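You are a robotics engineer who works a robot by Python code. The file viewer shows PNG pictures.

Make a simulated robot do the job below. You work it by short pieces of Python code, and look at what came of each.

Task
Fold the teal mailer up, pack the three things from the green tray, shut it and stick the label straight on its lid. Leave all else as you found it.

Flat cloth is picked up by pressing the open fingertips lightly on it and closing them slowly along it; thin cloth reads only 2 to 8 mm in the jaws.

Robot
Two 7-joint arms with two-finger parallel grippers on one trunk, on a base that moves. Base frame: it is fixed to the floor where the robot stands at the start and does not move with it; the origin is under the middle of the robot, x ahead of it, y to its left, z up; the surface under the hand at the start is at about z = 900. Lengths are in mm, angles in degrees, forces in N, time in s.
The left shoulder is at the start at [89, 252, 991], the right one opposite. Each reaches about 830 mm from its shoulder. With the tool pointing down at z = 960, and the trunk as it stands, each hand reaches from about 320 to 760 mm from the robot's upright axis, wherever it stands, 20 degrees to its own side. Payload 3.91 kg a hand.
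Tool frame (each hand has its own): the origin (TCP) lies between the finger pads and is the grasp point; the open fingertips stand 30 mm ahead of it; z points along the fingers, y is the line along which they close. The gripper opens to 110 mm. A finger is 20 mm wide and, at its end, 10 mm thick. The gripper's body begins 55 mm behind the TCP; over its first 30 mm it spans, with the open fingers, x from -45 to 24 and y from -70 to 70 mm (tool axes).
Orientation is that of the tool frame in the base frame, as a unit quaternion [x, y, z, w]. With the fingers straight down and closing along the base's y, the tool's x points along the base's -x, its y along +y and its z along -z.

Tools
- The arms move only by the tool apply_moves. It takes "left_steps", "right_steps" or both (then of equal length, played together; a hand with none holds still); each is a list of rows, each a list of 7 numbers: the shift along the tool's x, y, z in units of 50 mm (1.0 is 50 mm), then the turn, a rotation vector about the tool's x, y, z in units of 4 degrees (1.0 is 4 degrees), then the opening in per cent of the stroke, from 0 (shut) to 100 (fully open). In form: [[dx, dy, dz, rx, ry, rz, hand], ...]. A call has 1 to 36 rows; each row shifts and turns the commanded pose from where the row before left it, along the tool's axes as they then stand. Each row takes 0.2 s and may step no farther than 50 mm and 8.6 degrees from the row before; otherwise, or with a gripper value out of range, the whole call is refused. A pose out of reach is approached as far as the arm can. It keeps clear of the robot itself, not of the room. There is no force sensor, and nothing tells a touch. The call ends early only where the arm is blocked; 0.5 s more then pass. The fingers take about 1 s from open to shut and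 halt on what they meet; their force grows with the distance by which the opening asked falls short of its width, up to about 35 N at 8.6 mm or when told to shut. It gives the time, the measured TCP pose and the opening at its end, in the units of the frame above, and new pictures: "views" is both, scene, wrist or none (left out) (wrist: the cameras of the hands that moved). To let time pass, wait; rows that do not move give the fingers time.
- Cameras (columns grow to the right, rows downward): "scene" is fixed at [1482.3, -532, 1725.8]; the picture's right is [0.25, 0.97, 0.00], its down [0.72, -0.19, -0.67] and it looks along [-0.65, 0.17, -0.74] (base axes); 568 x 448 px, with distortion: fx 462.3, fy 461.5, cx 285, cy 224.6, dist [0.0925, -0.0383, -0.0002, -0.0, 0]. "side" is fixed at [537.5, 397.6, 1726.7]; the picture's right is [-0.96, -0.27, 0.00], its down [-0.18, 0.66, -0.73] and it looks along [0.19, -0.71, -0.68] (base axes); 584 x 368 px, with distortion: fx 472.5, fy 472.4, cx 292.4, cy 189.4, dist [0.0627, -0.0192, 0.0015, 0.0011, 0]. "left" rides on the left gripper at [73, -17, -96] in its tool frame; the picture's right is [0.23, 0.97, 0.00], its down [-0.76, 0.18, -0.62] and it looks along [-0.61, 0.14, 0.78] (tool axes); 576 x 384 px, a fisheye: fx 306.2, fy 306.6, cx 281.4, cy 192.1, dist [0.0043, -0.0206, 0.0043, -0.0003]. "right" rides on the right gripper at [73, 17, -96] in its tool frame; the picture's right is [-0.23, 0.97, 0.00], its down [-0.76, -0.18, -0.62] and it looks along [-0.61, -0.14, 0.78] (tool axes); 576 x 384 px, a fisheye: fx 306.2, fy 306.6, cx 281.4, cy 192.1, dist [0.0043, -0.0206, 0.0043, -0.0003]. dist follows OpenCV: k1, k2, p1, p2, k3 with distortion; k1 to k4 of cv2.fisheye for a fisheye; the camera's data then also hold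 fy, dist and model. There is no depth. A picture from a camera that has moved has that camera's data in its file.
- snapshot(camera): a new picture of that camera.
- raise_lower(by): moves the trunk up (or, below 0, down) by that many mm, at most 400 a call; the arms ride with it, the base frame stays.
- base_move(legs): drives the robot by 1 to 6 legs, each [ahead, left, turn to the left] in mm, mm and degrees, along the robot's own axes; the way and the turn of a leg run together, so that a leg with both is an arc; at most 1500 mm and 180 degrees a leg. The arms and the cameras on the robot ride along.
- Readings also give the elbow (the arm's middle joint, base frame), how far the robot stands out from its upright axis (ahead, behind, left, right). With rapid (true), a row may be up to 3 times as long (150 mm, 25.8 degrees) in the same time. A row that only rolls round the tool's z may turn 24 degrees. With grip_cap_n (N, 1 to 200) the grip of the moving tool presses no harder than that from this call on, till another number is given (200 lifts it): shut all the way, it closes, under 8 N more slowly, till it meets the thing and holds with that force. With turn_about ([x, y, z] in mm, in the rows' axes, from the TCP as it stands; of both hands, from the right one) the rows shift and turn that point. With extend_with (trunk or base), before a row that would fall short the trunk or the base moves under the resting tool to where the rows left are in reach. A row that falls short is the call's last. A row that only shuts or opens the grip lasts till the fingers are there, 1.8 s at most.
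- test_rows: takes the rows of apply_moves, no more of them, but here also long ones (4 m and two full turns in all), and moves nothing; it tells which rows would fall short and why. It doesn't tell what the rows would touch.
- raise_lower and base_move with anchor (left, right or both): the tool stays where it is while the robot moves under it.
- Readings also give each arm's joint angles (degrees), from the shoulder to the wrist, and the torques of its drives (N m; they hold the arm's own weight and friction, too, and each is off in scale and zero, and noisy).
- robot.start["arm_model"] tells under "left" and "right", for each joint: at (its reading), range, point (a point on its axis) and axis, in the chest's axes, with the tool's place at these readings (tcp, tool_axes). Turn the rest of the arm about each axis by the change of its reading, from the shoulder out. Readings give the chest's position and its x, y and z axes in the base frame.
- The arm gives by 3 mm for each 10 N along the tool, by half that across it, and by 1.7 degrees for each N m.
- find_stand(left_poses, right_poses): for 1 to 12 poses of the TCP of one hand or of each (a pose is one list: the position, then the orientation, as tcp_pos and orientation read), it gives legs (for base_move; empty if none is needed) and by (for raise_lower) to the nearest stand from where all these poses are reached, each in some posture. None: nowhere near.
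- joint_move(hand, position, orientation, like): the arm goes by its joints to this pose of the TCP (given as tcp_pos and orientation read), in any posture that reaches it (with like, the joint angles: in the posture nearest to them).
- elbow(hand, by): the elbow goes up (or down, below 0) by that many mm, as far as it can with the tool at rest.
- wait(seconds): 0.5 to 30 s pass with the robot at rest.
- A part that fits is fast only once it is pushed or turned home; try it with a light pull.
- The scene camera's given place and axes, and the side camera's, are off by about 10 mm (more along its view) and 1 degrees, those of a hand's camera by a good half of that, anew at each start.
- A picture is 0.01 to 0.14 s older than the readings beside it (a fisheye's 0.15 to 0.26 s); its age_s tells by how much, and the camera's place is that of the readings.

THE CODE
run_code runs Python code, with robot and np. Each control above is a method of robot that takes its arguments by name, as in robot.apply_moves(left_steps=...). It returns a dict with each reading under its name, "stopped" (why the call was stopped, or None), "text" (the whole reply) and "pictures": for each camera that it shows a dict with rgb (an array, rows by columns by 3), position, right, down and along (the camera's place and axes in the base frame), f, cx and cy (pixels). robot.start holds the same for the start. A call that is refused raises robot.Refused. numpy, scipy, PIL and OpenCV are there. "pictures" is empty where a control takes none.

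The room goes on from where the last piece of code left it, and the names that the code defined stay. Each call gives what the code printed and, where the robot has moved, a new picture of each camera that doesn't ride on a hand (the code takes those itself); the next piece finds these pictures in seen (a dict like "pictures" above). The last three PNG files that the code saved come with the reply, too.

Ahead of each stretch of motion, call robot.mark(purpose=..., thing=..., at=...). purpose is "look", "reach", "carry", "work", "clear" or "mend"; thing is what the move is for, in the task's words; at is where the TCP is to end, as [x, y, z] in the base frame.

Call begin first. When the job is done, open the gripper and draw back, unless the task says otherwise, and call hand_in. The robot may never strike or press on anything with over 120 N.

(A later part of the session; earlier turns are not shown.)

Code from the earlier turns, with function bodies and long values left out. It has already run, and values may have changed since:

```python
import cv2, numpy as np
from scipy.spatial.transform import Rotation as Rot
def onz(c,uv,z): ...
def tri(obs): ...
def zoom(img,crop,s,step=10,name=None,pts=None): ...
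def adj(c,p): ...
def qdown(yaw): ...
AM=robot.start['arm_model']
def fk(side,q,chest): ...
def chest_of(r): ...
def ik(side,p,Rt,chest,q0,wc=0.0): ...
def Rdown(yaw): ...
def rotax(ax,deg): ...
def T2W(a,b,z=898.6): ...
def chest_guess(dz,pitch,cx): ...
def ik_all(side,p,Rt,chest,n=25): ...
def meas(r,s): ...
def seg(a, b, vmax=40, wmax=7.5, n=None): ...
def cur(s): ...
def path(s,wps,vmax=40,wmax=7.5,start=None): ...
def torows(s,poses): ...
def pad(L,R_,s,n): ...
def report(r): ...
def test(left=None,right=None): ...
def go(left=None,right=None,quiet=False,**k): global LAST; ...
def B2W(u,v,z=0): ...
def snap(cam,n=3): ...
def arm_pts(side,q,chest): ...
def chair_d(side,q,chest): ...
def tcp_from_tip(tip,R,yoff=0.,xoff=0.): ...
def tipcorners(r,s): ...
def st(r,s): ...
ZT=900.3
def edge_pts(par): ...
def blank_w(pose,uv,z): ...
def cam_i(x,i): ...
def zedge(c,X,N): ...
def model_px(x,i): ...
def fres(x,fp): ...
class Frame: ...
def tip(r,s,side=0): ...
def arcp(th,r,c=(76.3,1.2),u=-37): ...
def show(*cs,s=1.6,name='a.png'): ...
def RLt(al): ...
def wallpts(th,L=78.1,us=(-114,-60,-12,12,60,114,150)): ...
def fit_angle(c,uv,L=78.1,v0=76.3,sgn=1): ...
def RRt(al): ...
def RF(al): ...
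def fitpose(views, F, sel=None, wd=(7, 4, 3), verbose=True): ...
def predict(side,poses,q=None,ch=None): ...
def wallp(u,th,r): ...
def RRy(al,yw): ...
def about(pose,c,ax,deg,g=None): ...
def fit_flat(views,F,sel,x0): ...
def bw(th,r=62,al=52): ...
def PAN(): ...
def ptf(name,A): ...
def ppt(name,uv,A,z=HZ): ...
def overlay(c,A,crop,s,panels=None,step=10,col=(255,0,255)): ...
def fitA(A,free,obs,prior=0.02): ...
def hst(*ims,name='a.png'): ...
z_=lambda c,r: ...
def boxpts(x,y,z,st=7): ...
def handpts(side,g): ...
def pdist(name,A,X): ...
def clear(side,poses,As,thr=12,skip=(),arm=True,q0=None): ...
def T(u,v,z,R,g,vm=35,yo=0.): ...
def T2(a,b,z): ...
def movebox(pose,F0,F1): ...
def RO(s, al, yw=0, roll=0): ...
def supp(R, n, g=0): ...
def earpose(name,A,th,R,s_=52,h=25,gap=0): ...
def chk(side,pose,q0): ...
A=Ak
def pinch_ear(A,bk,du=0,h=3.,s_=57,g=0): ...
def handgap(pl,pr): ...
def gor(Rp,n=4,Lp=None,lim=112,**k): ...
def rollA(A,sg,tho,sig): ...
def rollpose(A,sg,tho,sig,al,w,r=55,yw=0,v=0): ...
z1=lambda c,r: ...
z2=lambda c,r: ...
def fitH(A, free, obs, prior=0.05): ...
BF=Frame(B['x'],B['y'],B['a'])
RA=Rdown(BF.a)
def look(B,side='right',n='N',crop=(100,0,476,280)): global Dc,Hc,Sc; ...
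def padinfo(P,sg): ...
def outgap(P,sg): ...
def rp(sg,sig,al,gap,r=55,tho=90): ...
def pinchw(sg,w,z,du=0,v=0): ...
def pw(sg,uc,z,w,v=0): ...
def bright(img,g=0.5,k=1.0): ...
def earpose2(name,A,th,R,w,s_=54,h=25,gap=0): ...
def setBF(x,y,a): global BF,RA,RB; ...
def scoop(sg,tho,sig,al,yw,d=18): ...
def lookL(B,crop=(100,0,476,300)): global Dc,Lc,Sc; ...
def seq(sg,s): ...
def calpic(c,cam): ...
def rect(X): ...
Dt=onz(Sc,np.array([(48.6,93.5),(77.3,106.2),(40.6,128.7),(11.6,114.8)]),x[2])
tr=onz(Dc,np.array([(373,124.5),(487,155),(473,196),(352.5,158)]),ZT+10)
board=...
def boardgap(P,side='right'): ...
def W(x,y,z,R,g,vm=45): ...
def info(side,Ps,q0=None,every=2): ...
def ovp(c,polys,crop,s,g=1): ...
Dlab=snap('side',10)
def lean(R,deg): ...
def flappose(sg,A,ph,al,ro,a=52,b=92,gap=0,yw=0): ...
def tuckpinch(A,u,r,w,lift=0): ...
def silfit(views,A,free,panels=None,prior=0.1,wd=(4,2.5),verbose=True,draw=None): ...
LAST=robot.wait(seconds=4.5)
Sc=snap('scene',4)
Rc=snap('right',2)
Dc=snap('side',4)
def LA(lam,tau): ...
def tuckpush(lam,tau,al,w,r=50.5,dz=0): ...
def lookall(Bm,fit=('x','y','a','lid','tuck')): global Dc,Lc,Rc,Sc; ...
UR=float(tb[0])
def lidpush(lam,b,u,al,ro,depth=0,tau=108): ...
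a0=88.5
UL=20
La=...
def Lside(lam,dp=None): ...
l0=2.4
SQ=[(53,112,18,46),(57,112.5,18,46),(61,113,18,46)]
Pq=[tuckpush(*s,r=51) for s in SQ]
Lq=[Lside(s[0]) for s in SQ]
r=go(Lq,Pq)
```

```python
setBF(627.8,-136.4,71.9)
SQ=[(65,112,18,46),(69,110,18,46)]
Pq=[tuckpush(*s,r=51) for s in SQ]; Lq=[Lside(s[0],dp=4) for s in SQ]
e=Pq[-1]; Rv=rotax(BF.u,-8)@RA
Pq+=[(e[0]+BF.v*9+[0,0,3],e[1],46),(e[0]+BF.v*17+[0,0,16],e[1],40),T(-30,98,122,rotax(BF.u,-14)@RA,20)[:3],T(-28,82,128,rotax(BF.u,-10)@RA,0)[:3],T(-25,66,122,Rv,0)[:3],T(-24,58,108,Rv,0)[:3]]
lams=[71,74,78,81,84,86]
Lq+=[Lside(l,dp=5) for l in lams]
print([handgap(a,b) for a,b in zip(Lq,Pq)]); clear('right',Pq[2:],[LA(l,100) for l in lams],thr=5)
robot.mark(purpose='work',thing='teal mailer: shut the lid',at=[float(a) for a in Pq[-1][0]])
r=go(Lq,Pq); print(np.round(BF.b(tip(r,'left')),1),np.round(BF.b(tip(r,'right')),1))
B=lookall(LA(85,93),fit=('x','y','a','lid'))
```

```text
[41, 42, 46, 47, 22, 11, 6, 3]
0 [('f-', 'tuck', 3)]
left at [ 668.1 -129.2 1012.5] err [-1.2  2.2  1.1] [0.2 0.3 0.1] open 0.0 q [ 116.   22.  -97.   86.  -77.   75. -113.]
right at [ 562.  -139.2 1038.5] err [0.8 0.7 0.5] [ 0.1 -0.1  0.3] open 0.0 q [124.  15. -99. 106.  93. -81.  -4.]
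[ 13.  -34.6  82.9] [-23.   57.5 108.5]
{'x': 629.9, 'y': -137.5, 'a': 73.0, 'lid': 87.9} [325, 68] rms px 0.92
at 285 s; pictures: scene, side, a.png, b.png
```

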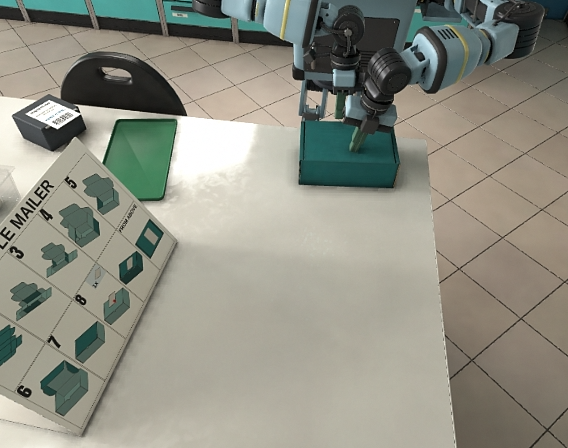

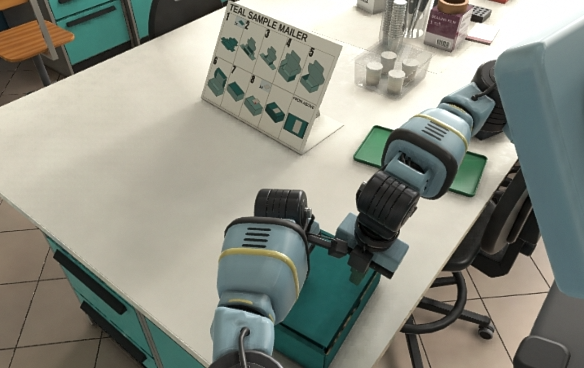

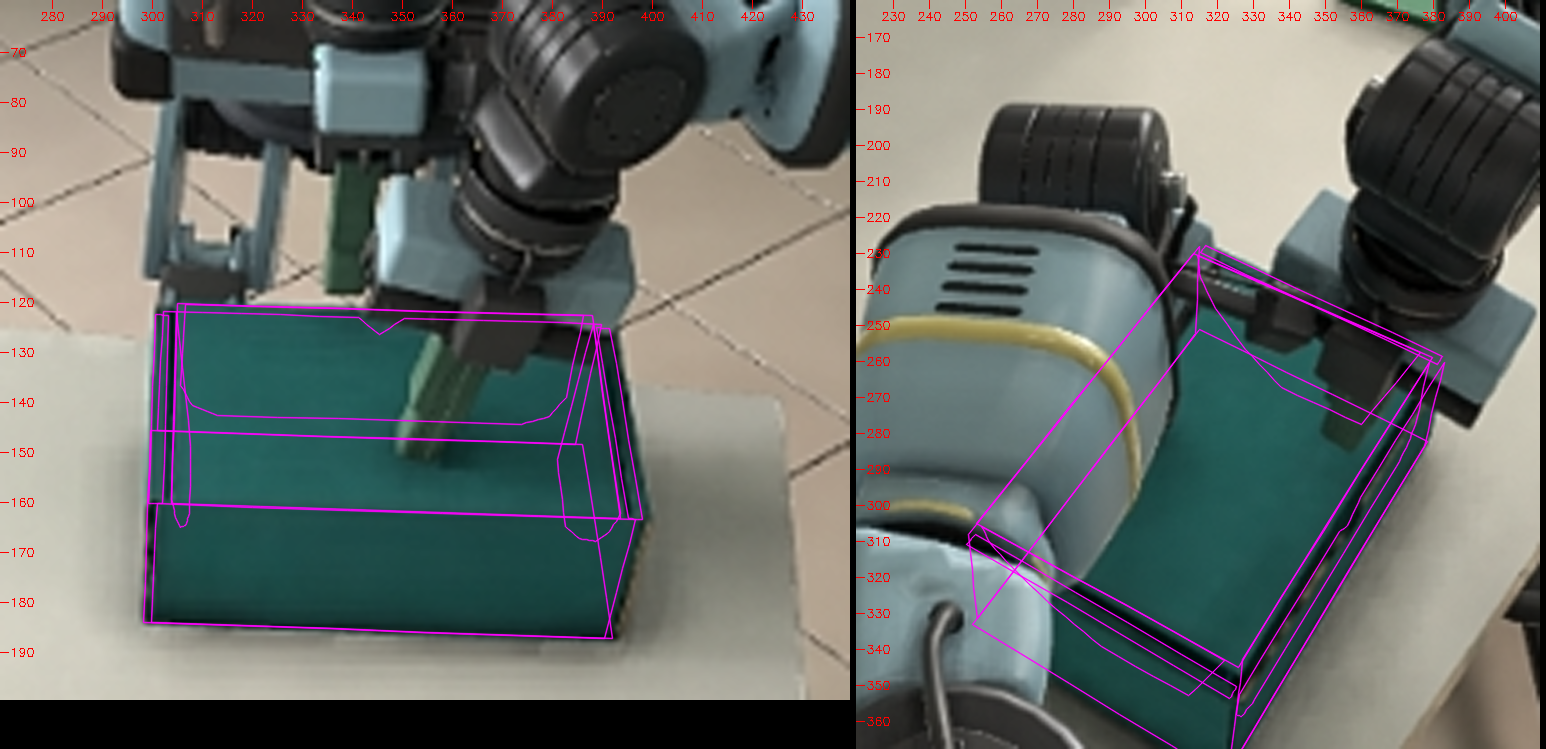

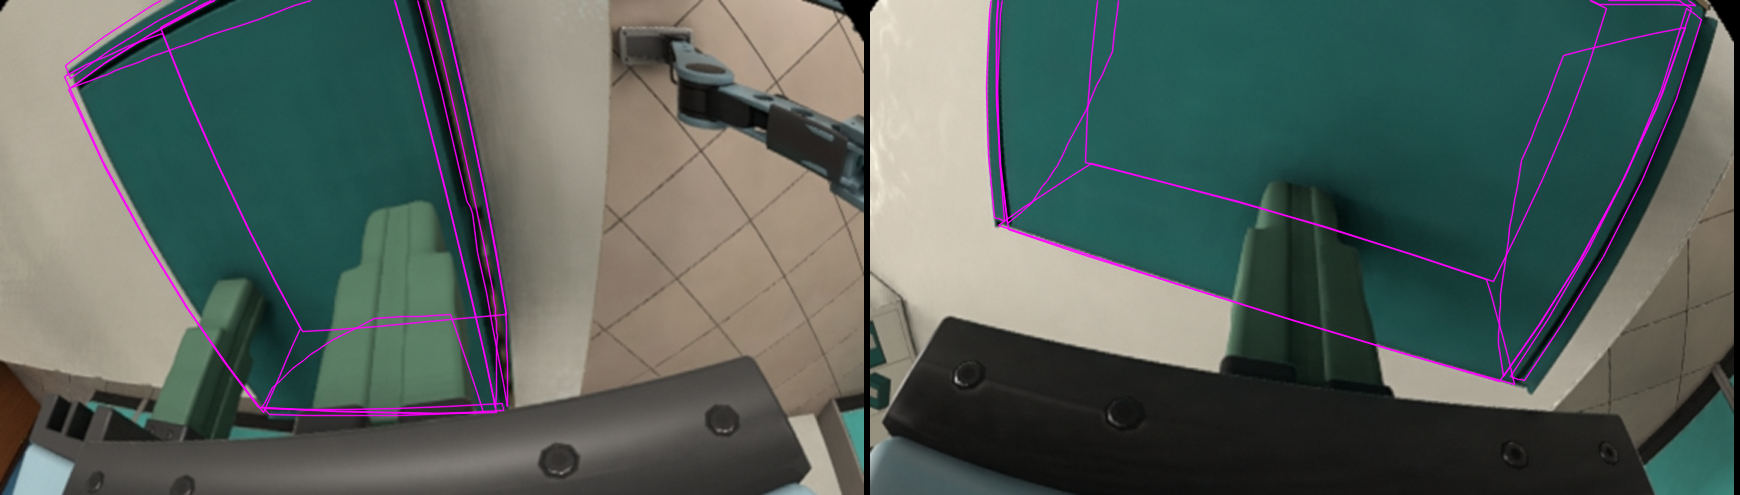

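```python
p0=cur('left'); pr=cur('right'); setBF(629.3,-137.0,72.6); Rv=rotax(BF.u,-4)@RA
Lp=[(p0[0]+[0,0,7]+BF.u*2,p0[1],0),(p0[0]+[0,0,15]+BF.u*16,p0[1],0)]; Lp+=path('left',[T(150,-30,165,RO(1,8),0,36)],start=Lp[-1])
Rp=[(pr[0]-BF.u*4+[0,0,-8],pr[1],0),T(-26,59,93,Rv,0)[:3],T(-22,59,86,Rv,0)[:3],T(-20,59,81,Rv,0)[:3],T(-20,59,77,Rv,0)[:3],T(-20,59,74,Rv,0)[:3]]
g=[handgap(Lp[min(i,len(Lp)-1)],Rp[i]) for i in range(len(Rp))]; print(g)
if min(g)>=4:
    robot.mark(purpose='work',thing='teal mailer: press the lid shut',at=[float(a) for a in Rp[-1][0]])
    r=go(Lp,Rp); print(np.round(BF.b(tip(r,'right')),1),r['right_joint torques'])
    B=lookall(LA(91,90),fit=('x','y','a'))
```

```text
[4, 6, 28, 48, 71, 97]
left at [ 704.     3.2 1096.7] err [-0.   2.1  1.7] [0.1 0.2 0.2] open 0.0 q [ 127.   41.  -96.   98.  -74.   86. -118.]
right at [ 566.6 -138.5 1006.7] err [ 1.6 -0.7  2.5] [-0.2 -0.2  0.2] open 0.0 q [ 122.   14. -100.  103.   94.  -80.   -6.]
[-20.2  57.2  76.5] [14.11, 0.21, 6.29, -0.94, 0.0, 0.07, -0.04]
{'x': 629.6, 'y': -137.0, 'a': 72.8} [360, 95] rms px 0.99
at 287 s; pictures: scene, side, a.png, b.png
```

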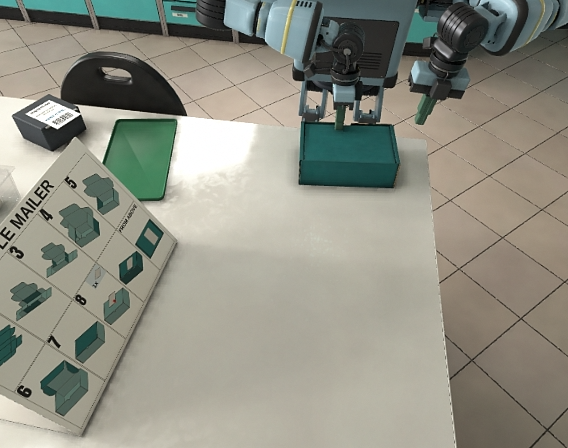

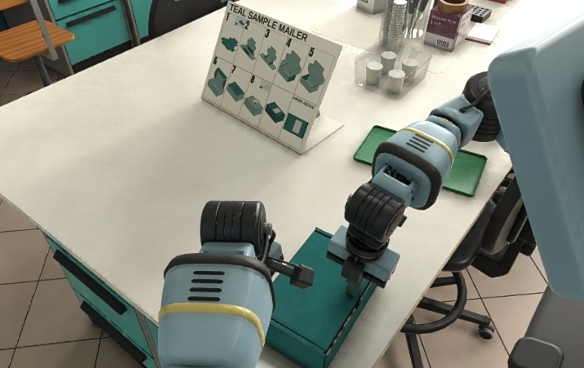

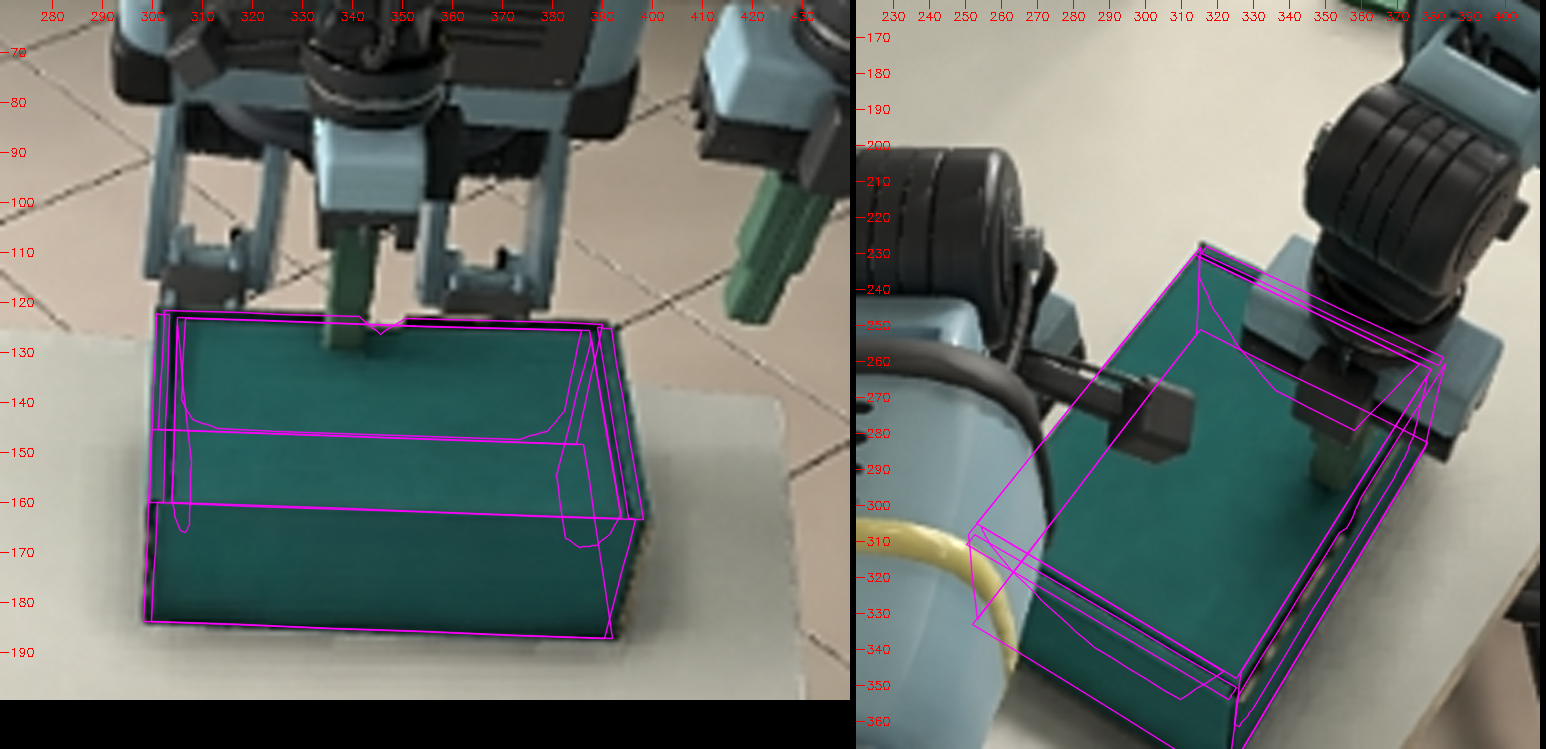

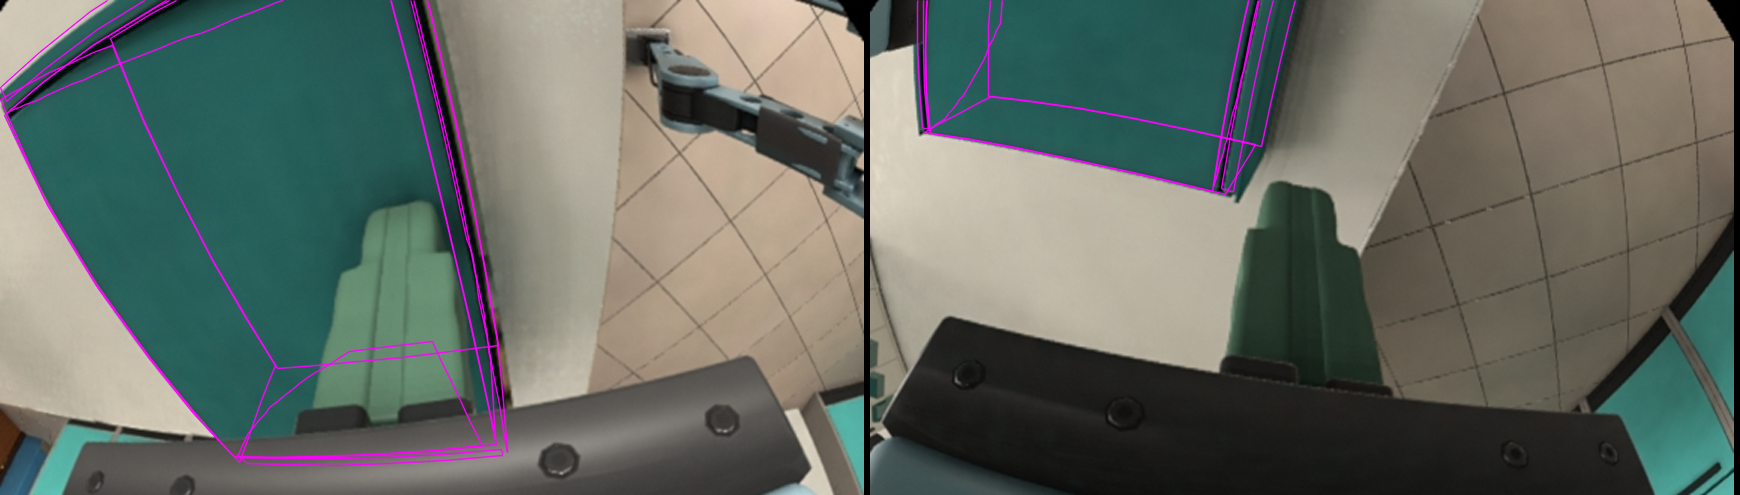

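```python
Sc=snap('scene',12); Dc=snap('side',12)
hst(zoom(Sc['rgb'],(10,88,90,152),11,5),zoom(Dlab['rgb'],(445,85,510,145),11,5))
hst(zoom(Sc['rgb'],(80,205,180,330),7),zoom(Dc['rgb'],(255,95,325,150),13),name='b.png')
print(np.round(onz(Dc,np.array([(356,78),(402,97),(428,60),(375,45),(430,45),(455,52)]),ZT)))
```

```text
[[  708. -1035.   900.]
 [  548.  -958.   900.]
 [  485. -1222.   900.]
 [  681. -1287.   900.]
 [  486. -1338.   900.]
 [  397. -1306.   900.]]
at 287 s; pictures: a.png, b.png
```

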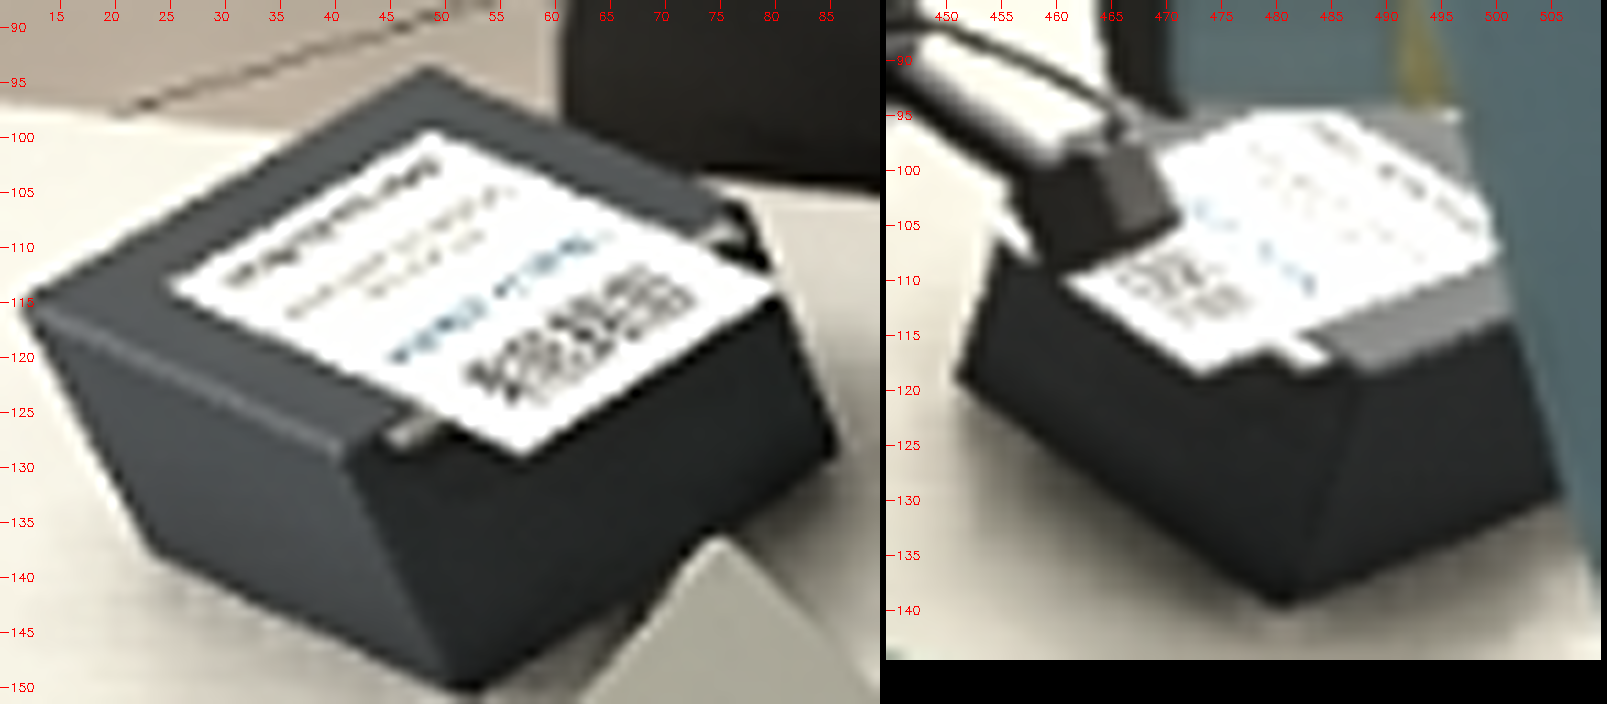

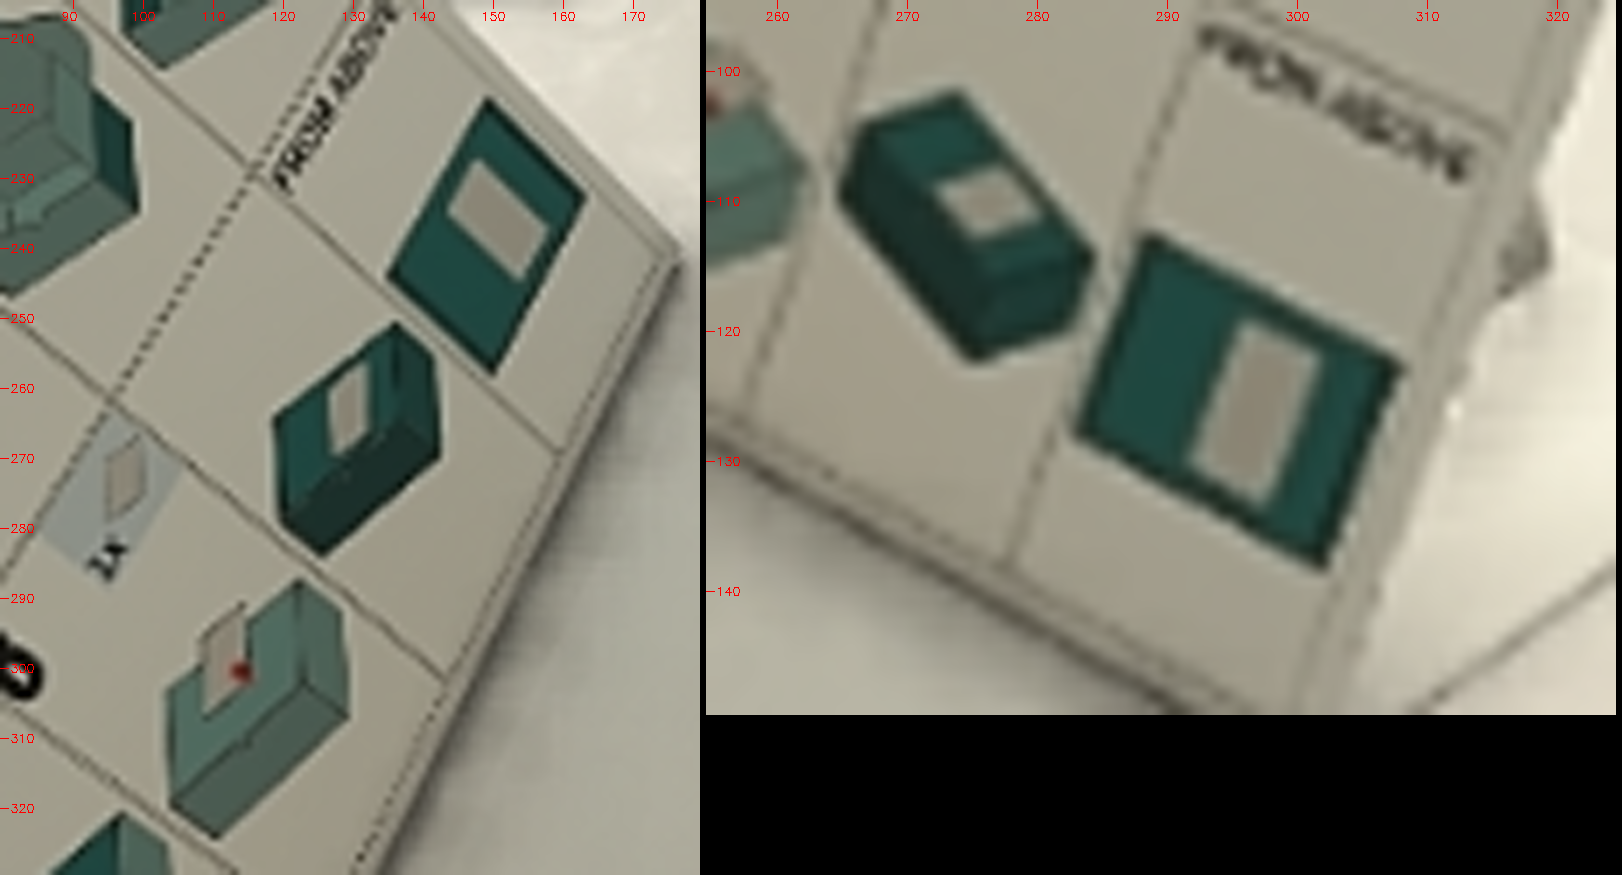

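```python
dst=np.float32([[119,-78],[-119,-78],[-119,78],[119,78]])
for box,lab in (([(1148,232),(1407,366),(1327,572),(1073,432)],[(1243,317),(1322,352),(1268,508),(1188,465)]),([(385,274),(487,96),(587,198),(493,377)],[(446,211),(479,158),(548,228),(520,283)])):
    H=cv2.getPerspectiveTransform(np.float32(box),dst); q=cv2.perspectiveTransform(np.float32([lab]),H)[0]; print(np.round(q).tolist(),np.round(q.mean(0)))
c1,e1=tri([(Sc,(80.7,113.5)),(Dlab,(473.2,118.9))]); c2,e2=tri([(Sc,(57.1,129.2)),(Dlab,(460.0,110.0))]); c3,e3=tri([(Sc,(48.9,99.3)),(Dlab,(501.0,107.2))]); print(c1,e1,c2,e2,c3,e3)
zl=(c1[2]+c2[2])/2; L=onz(Sc,np.array([(48.9,99.3),(80.7,113.5),(57.1,129.2),(24.6,113.6)]),zl); print(np.round(L,1),rect(L))
le=np.array([np.cos(np.radians(44.2)),np.sin(np.radians(44.2)),0]); ls=np.array([-le[1],le[0],0]); LC=L.mean(0)
def labb(X): X=np.atleast_2d(X)-LC; return np.round(np.c_[X@le,X@ls,X[:,2]],1)
print('disp',labb(Dt),'bar',labb(onz(Sc,np.array([(45.5,127.8),(76.5,109.5)]),zl-2)))
def Rhor(az,pitch=0,cam=1):   # tool horizontal along azimuth az, closing vertically; cam=+1: camera to the left of the tool
    z=np.array([np.cos(np.radians(az)),np.sin(np.radians(az)),0]); x=cam*np.array([-z[1],z[0],0]); R=np.c_[x,np.cross(z,x),z]
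    return rotax(np.cross([0,0,1],z),pitch)@R
ch=chest_of(LAST); rng=np.random.default_rng(0); rg=np.array(AM['right']['range'])
print(np.round(fk('right',LAST['right_joint angles'],ch)[2]))
for az in (-46,-70,-91,-110,-136):
  for cam in (1,-1):
    R=Rhor(az,0,cam); tp=LC+le*43+ls*18; p=tcp_from_tip(tp,R); sols=[]
    for t in range(14):
        q0=np.array(LAST['right_joint angles'])+rng.normal(0,35,7); q,e,m=ik('right',p,R,ch,q0,wc=0.3)
        if e<1: pts=fk('right',q,ch)[2]; sols.append((round(m),round(chair_d('right',q,ch)),int(pts[3][2]),np.round(q).astype(int).tolist()))
    sols.sort(key=lambda s:-min(s[0]*6,s[1])); print(az,cam,sols[:2])
```

```text
[[19.0, -55.0], [-51.0, -59.0], [-56.0, 58.0], [18.0, 59.0]] [-18.   1.]
[[17.0, -55.0], [-57.0, -52.0], [-56.0, 54.0], [16.0, 55.0]] [-20.   1.]
[ 350.99007713 -777.46627981  974.47760345] [0.6954640909960345, 0.695464090996311] [ 382.46991239 -839.00082369  957.6312861 ] [0.5372897509050509, 0.5372897509051582] [ 277.1058451  -855.2138052   977.50805345] [3.270060297259735, 3.270060297259781]
[[ 252.5 -862.9  966.1]
 [ 336.9 -780.8  966.1]
 [ 393.9 -835.9  966.1]
 [ 307.6 -918.3  966.1]] (array([ 322.7, -849.5,  966.1]), np.float64(118.5), np.float64(43.9), np.float64(78.8), np.float64(-44.6))
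disp [[-69.6  50.9   8.2]
 [ 37.3  50.8   8.2]
 [ 36.8 -66.2   8.2]
 [-68.7 -65.8   8.2]] bar [[ 29.7 -50.   -2. ]
 [ 32.9  47.8  -2. ]]
[[ 145. -161. 1191.]
 [ 118. -226. 1191.]
 [ 197. -284. 1209.]
 [ 400. -397. 1247.]
 [ 467. -321. 1234.]
 [ 553. -134. 1198.]
 [ 557. -135. 1143.]]
-46 1 [(24, 30, 1174, [101, 94, -123, 93, -59, -48, -114]), (24, 30, 1174, [102, 94, -123, 93, 121, 47, 66])]
-46 -1 [(29, 29, 1176, [96, 94, -118, 93, -59, -48, 67]), (29, 29, 1176, [96, 94, -118, 93, -59, -48, 67])]
-70 1 [(25, 23, 882, [39, 2, 55, 99, 16, -24, 62]), (23, 22, 887, [42, 0, 58, 99, 20, -25, 54])]
-70 -1 [(34, 19, 1164, [94, 86, -113, 99, -26, -71, 42]), (39, 19, 1163, [89, 86, -108, 99, -26, -71, 42])]
-91 1 [(8, 37, 1181, [116, 70, -139, 94, 0, -91, -136]), (9, 36, 1179, [116, 70, -138, 94, 0, -91, -136])]
-91 -1 [(9, 36, 1179, [115, 71, -138, 94, 0, -91, 44]), (15, 33, 1171, [111, 72, -132, 94, -2, -91, 42])]
-110 1 [(13, 75, 1172, [112, 59, -134, 80, 20, -101, -136]), (13, 74, 1171, [111, 59, -134, 80, 20, -101, -136])]
-110 -1 [(13, 70, 1165, [109, 60, -130, 80, 18, -102, 42]), (13, 67, 1161, [107, 61, -127, 80, 16, -102, 41])]
-136 1 [(11, 122, 1135, [103, 41, -134, 44, 46, -104, -142]), (10, 117, 1130, [102, 42, -129, 44, 42, -105, -143])]
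-136 -1 [(11, 63, 1014, [66, 35, -26, 44, -46, -104, 5]), (10, 117, 1130, [102, 42, -129, 44, 42, -105, 37])]
at 287 s; pictures: none, as the robot has not moved
```

```python
zl=974.5; L=onz(Sc,np.array([(48.9,99.3),(80.7,113.5),(57.1,129.2),(24.6,113.6)]),zl); print(np.round(L,1),rect(L)); LC=L.mean(0)
print('disp',labb(Dt),'bar',labb(onz(Sc,np.array([(45.5,127.8),(76.5,109.5)]),zl-2)))
trayp=np.vstack([np.linspace(tr[i],tr[(i+1)%4],30) for i in range(4)])
dispp=np.vstack([np.linspace(Dt[i],Dt[(i+1)%4],14)-[0,0,dz] for i in range(4) for dz in (0,15,30,45,60)])
from scipy.spatial import cKDTree
def env(Ps,q0=None,every=1):
    qs=predict('right',Ps,q0); ch=chest_of(LAST); rg=np.array(AM['right']['range'])
    for i in list(range(0,len(Ps)-1,every))+[len(Ps)-1]:
        p,R,g=Ps[i]; q=qs[i]; X=np.vstack(list(handpts('right',g).values()))@R.T+p; pts=fk('right',q,ch)[2]
        F=np.linspace(pts[3],pts[5],12); rad=np.r_[[65]*7,72,72,60,55,55]; t=cKDTree(X)
        print(i,np.round(q).astype(int),'mg',round(np.minimum(q-rg[:,0],rg[:,1]-q).min()),'chair',round(chair_d('right',q,ch)),'table',round(min(X[:,2].min(),(F[:,2]-rad).min())-ZT),'tray',round(t.query(trayp)[0].min()),'disp',round(t.query(dispp)[0].min()),'board',round(min(t.query(board)[0].min(),(cKDTree(board).query(F)[0]-rad).min())),'elb',np.round(pts[3]).astype(int))
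    return qs
def labpose(d,w,az=-135.8,pitch=8,s=0,dz=0): R=Rhor(az,pitch,-1); return (tcp_from_tip(LC+le*(58+d)+ls*s+[0,0,dz],R),R,w)
print(np.round(Rhor(-135.8,8,-1),2))
p0=cur('right'); Rl=Rhor(-135.8,8,-1)
Rm1=Rot.from_matrix(p0[1])
def sl(R0,R1,t): return (Rot.from_rotvec(Rot.from_matrix(R1@R0.T).as_rotvec()*t)*Rot.from_matrix(R0)).as_matrix()
Rup=[(p0[0]+[0,0,8],p0[1],0),(p0[0]+[0,0,30],p0[1],0)]
Rp=path('right',[W(540,-330,1040,sl(p0[1],Rl,.3),10,48),W(480,-560,1040,sl(p0[1],Rl,.68),26,48),labpose(70,30,pitch=14,dz=22)+(40,),labpose(28,30,dz=3)+(22,)],start=Rup[-1])
qs=env(Rup+Rp+[labpose(0,30),labpose(-20,30)],every=2)
```

```text
[[ 266.4 -859.1  974.5]
 [ 349.9 -778.   974.5]
 [ 406.3 -832.5  974.5]
 [ 320.9 -913.9  974.5]] (array([ 335.9, -845.9,  974.5]), np.float64(117.2), np.float64(43.9), np.float64(77.9), np.float64(-44.6))
disp [[-81.6  57.5  -0.2]
 [ 25.3  57.4  -0.2]
 [ 24.9 -59.6  -0.2]
 [-80.6 -59.2  -0.2]] bar [[ 29.3 -49.4  -2. ]
 [ 32.5  47.3  -2. ]]
[[-0.7   0.1  -0.71]
 [ 0.72  0.1  -0.69]
 [-0.   -0.99 -0.14]]
0 [ 122   14 -100  104   95  -80   -6] mg 35 chair 322 table 81 tray 392 disp 611 board 394 elb [ 399 -397 1250]
2 [ 126   17 -100  106   96  -84   -3] mg 31 chair 325 table 108 tray 390 disp 598 board 400 elb [ 386 -408 1273]
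4 [ 130   21 -104  109   94  -89    5] mg 26 chair 323 table 116 tray 349 disp 563 board 408 elb [ 366 -426 1292]
6 [ 134   24 -109  110   91  -95   11] mg 20 chair 322 table 126 tray 295 disp 533 board 383 elb [ 347 -441 1305]
8 [ 136   28 -115  111   87 -100   16] mg 15 chair 318 table 129 tray 242 disp 470 board 340 elb [ 330 -455 1311]
10 [ 137   31 -121  110   81 -104   23] mg 11 chair 302 table 125 tray 192 disp 405 board 302 elb [ 317 -468 1309]
12 [ 137   33 -128  106   76 -108   28] mg 7 chair 265 table 121 tray 142 disp 342 board 276 elb [ 306 -479 1302]
14 [ 136   35 -134  100   71 -111   32] mg 4 chair 240 table 118 tray 110 disp 284 board 250 elb [ 301 -487 1292]
16 [ 132   36 -138   88   67 -110   36] mg 5 chair 223 table 102 tray 98 disp 221 board 216 elb [ 299 -496 1270]
18 [ 125   36 -140   72   65 -108   38] mg 7 chair 228 table 80 tray 81 disp 163 board 168 elb [ 308 -497 1239]
20 [ 114   31 -141   45   66 -103   35] mg 6 chair 207 table 61 tray 63 disp 106 board 116 elb [ 331 -484 1186]
22 [ 111   32 -143   42   64 -101   35] mg 4 chair 186 table 42 tray 38 disp 76 board 130 elb [ 327 -486 1168]
24 [ 109   35 -144   39   62  -97   35] mg 3 chair 163 table 30 tray 20 disp 34 board 139 elb [ 314 -495 1156]
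25 [ 109   36 -145   39   61  -96   35] mg 2 chair 155 table 30 tray 20 disp 15 board 145 elb [ 306 -500 1156]
at 287 s; pictures: none, as the robot has not moved
```

```python
rt=test(None,Rup+Rp+[labpose(0,30),labpose(-18,30)])
LAST=robot.wait(seconds=2.5)
robot.mark(purpose='clear',thing='teal mailer: lid',at=[float(a) for a in Rup[-1][0]])
r=go(None,Rup)
setBF(629.6,-137.0,72.8)
B=lookall(LA(91,90),fit=('x','y','a','lid'))
hst(zoom(bright(Rc['rgb'],.6),(200,0,400,290),3,20),zoom(bright(Dc['rgb'],.6),(280,230,400,368),6.3),zoom(bright(Sc['rgb'],.7),(290,110,410,200),4))
```

```text
every row is in reach
left at [ 704.     3.1 1095.5] err [-0.   2.   0.5] [0.2 0.3 0.2] open 0.0 q [ 127.   41.  -96.   98.  -74.   86. -118.]
right at [ 564.2 -137.4 1033.9] err [-0.8  0.4 -0.3] [-0.2 -0.2  0.2] open 0.0 q [124.  14. -98. 103.  97. -82.  -7.]
{'x': 629.7, 'y': -137.1, 'a': 72.8, 'lid': 89.5} [358, 105] rms px 0.93
at 290 s; pictures: scene, side, b.png, a.png
```

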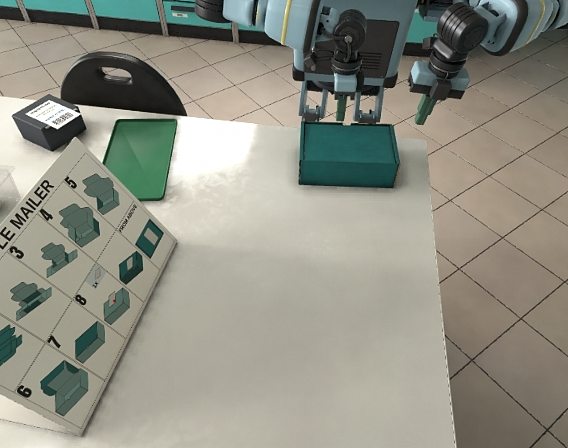

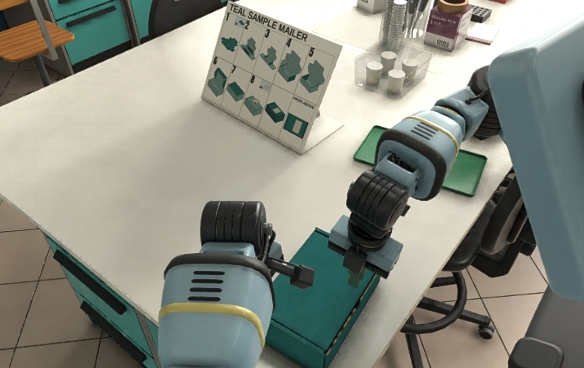

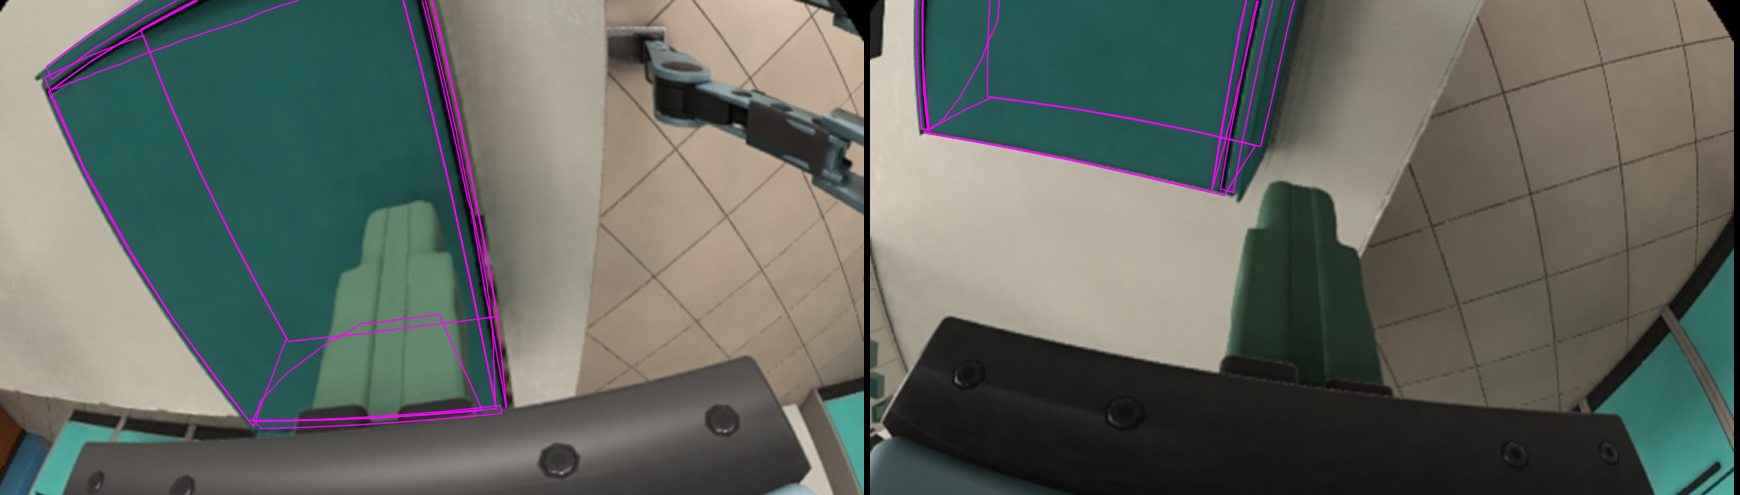

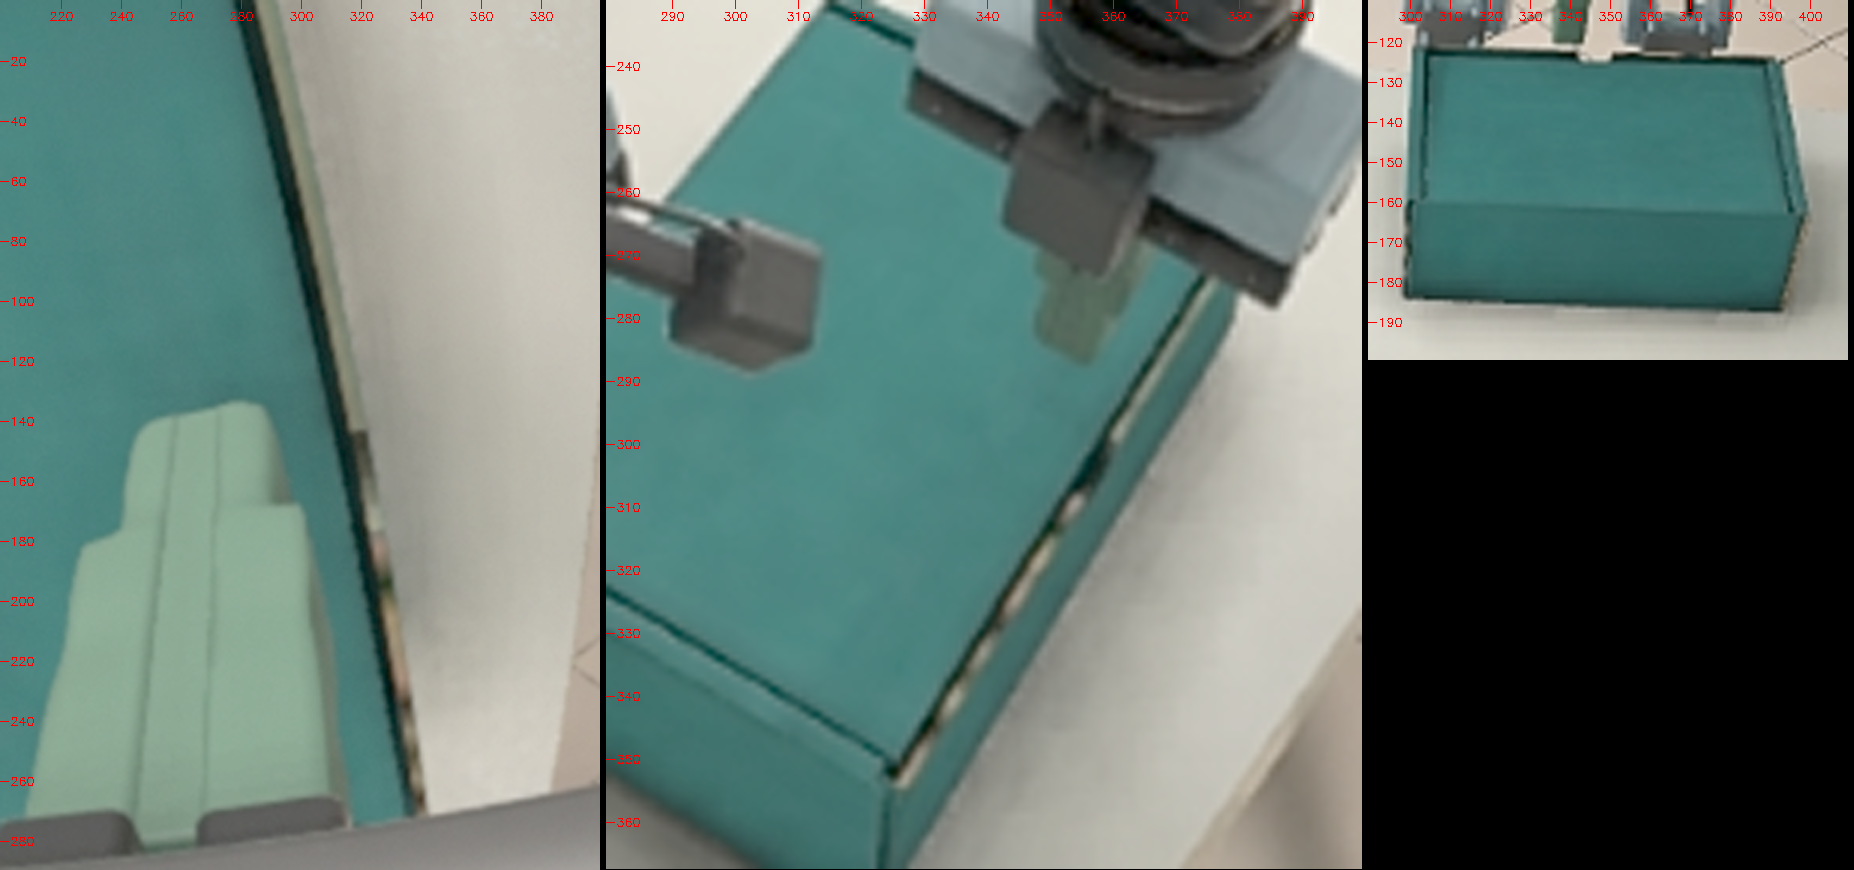

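```python
robot.mark(purpose='reach',thing='label on the dispenser',at=[float(a) for a in Rp[-1][0]])
r=go(None,Rp[:-3]); print(round(chair_d('right',r['right_joint angles'],chest_of(r))),r['right_elbow'])
qs=env(Rp[-3:]+[labpose(0,30),labpose(-18,30)])
Rc=snap('right',3); hst(ovp(Rc,[L,Dt],(0,0,576,330),2.6))
```

```text
left at [ 704.2    3.  1095.2] err [0.2 1.9 0.2] [0.2 0.3 0.2] open 0.0 q [ 126.   41.  -96.   98.  -74.   86. -118.]
right at [ 451.8 -737.6 1002.9] err [ 3.3 -1.3 -0.9] [-0.1 -0.1  0.1] open 30.0 q [ 111.   33. -131.   42.   57. -105.   33.]
193 [325.0, -483.3, 1170.8]
0 [ 110   34 -132   43   56 -105   34] mg 10 chair 184 table 52 tray 54 disp 91 board 122 elb [ 320 -491 1166]
1 [ 108   34 -133   41   55 -104   34] mg 11 chair 174 table 42 tray 38 disp 76 board 130 elb [ 318 -492 1157]
2 [ 106   34 -134   39   54 -102   34] mg 13 chair 165 table 33 tray 25 disp 62 board 132 elb [ 317 -491 1147]
3 [ 106   37 -134   39   53 -100   33] mg 13 chair 152 table 30 tray 20 disp 34 board 139 elb [ 305 -499 1146]
4 [ 106   38 -135   39   53  -98   33] mg 12 chair 145 table 30 tray 20 disp 17 board 144 elb [ 298 -505 1146]
at 295 s; pictures: scene, side, a.png
```

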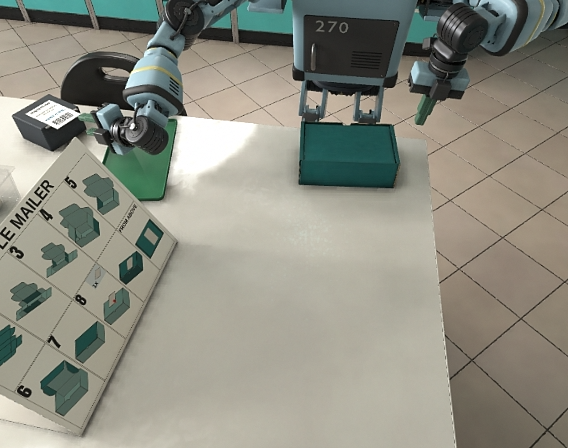

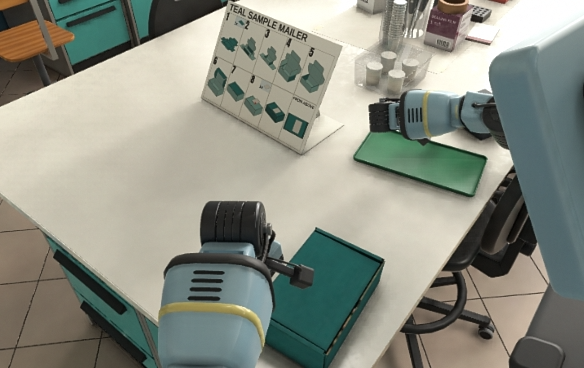

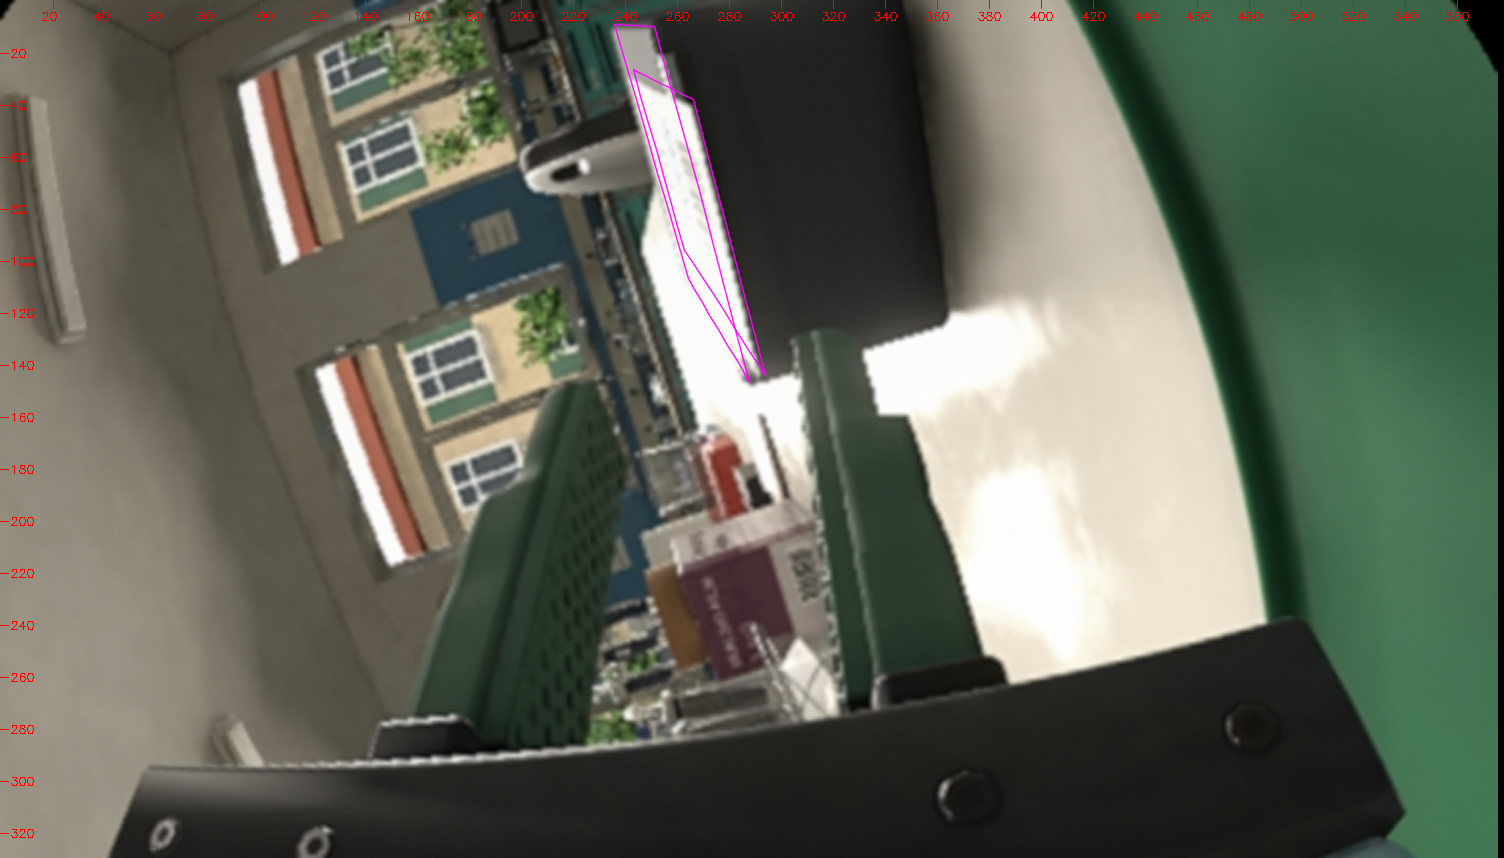

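```python
Rq=Rp[-3:]+[labpose(10,30,dz=2),labpose(-6,30,dz=0.5),labpose(-17,30,dz=0)]
robot.mark(purpose='reach',thing='label on the dispenser',at=[float(a) for a in Rq[-1][0]])
r=go(None,Rq); print(round(chair_d('right',r['right_joint angles'],chest_of(r))),r['right_elbow'],labb(tip(r,'right')))
Rc=snap('right',3); Sc=snap('scene',6); hst(ovp(Rc,[L,Dt],(130,0,430,260),3.4),zoom(Sc['rgb'],(10,88,130,165),7,10))
```

```text
left at [ 704.3    3.2 1095.4] err [0.3 2.1 0.4] [0.2 0.3 0.2] open 0.0 q [ 126.   41.  -96.   98.  -74.   86. -118.]
right at [ 387.4 -797.1  978.8] err [ 0.8 -0.5  0.1] [ 0.1 -0.5 -0.1] open 30.0 q [ 104.   38. -129.   37.   49.  -99.   31.]
141 [294.4, -500.6, 1138.5] [[41.3 -0.9 -0.1]]
at 296 s; pictures: scene, side, a.png
```

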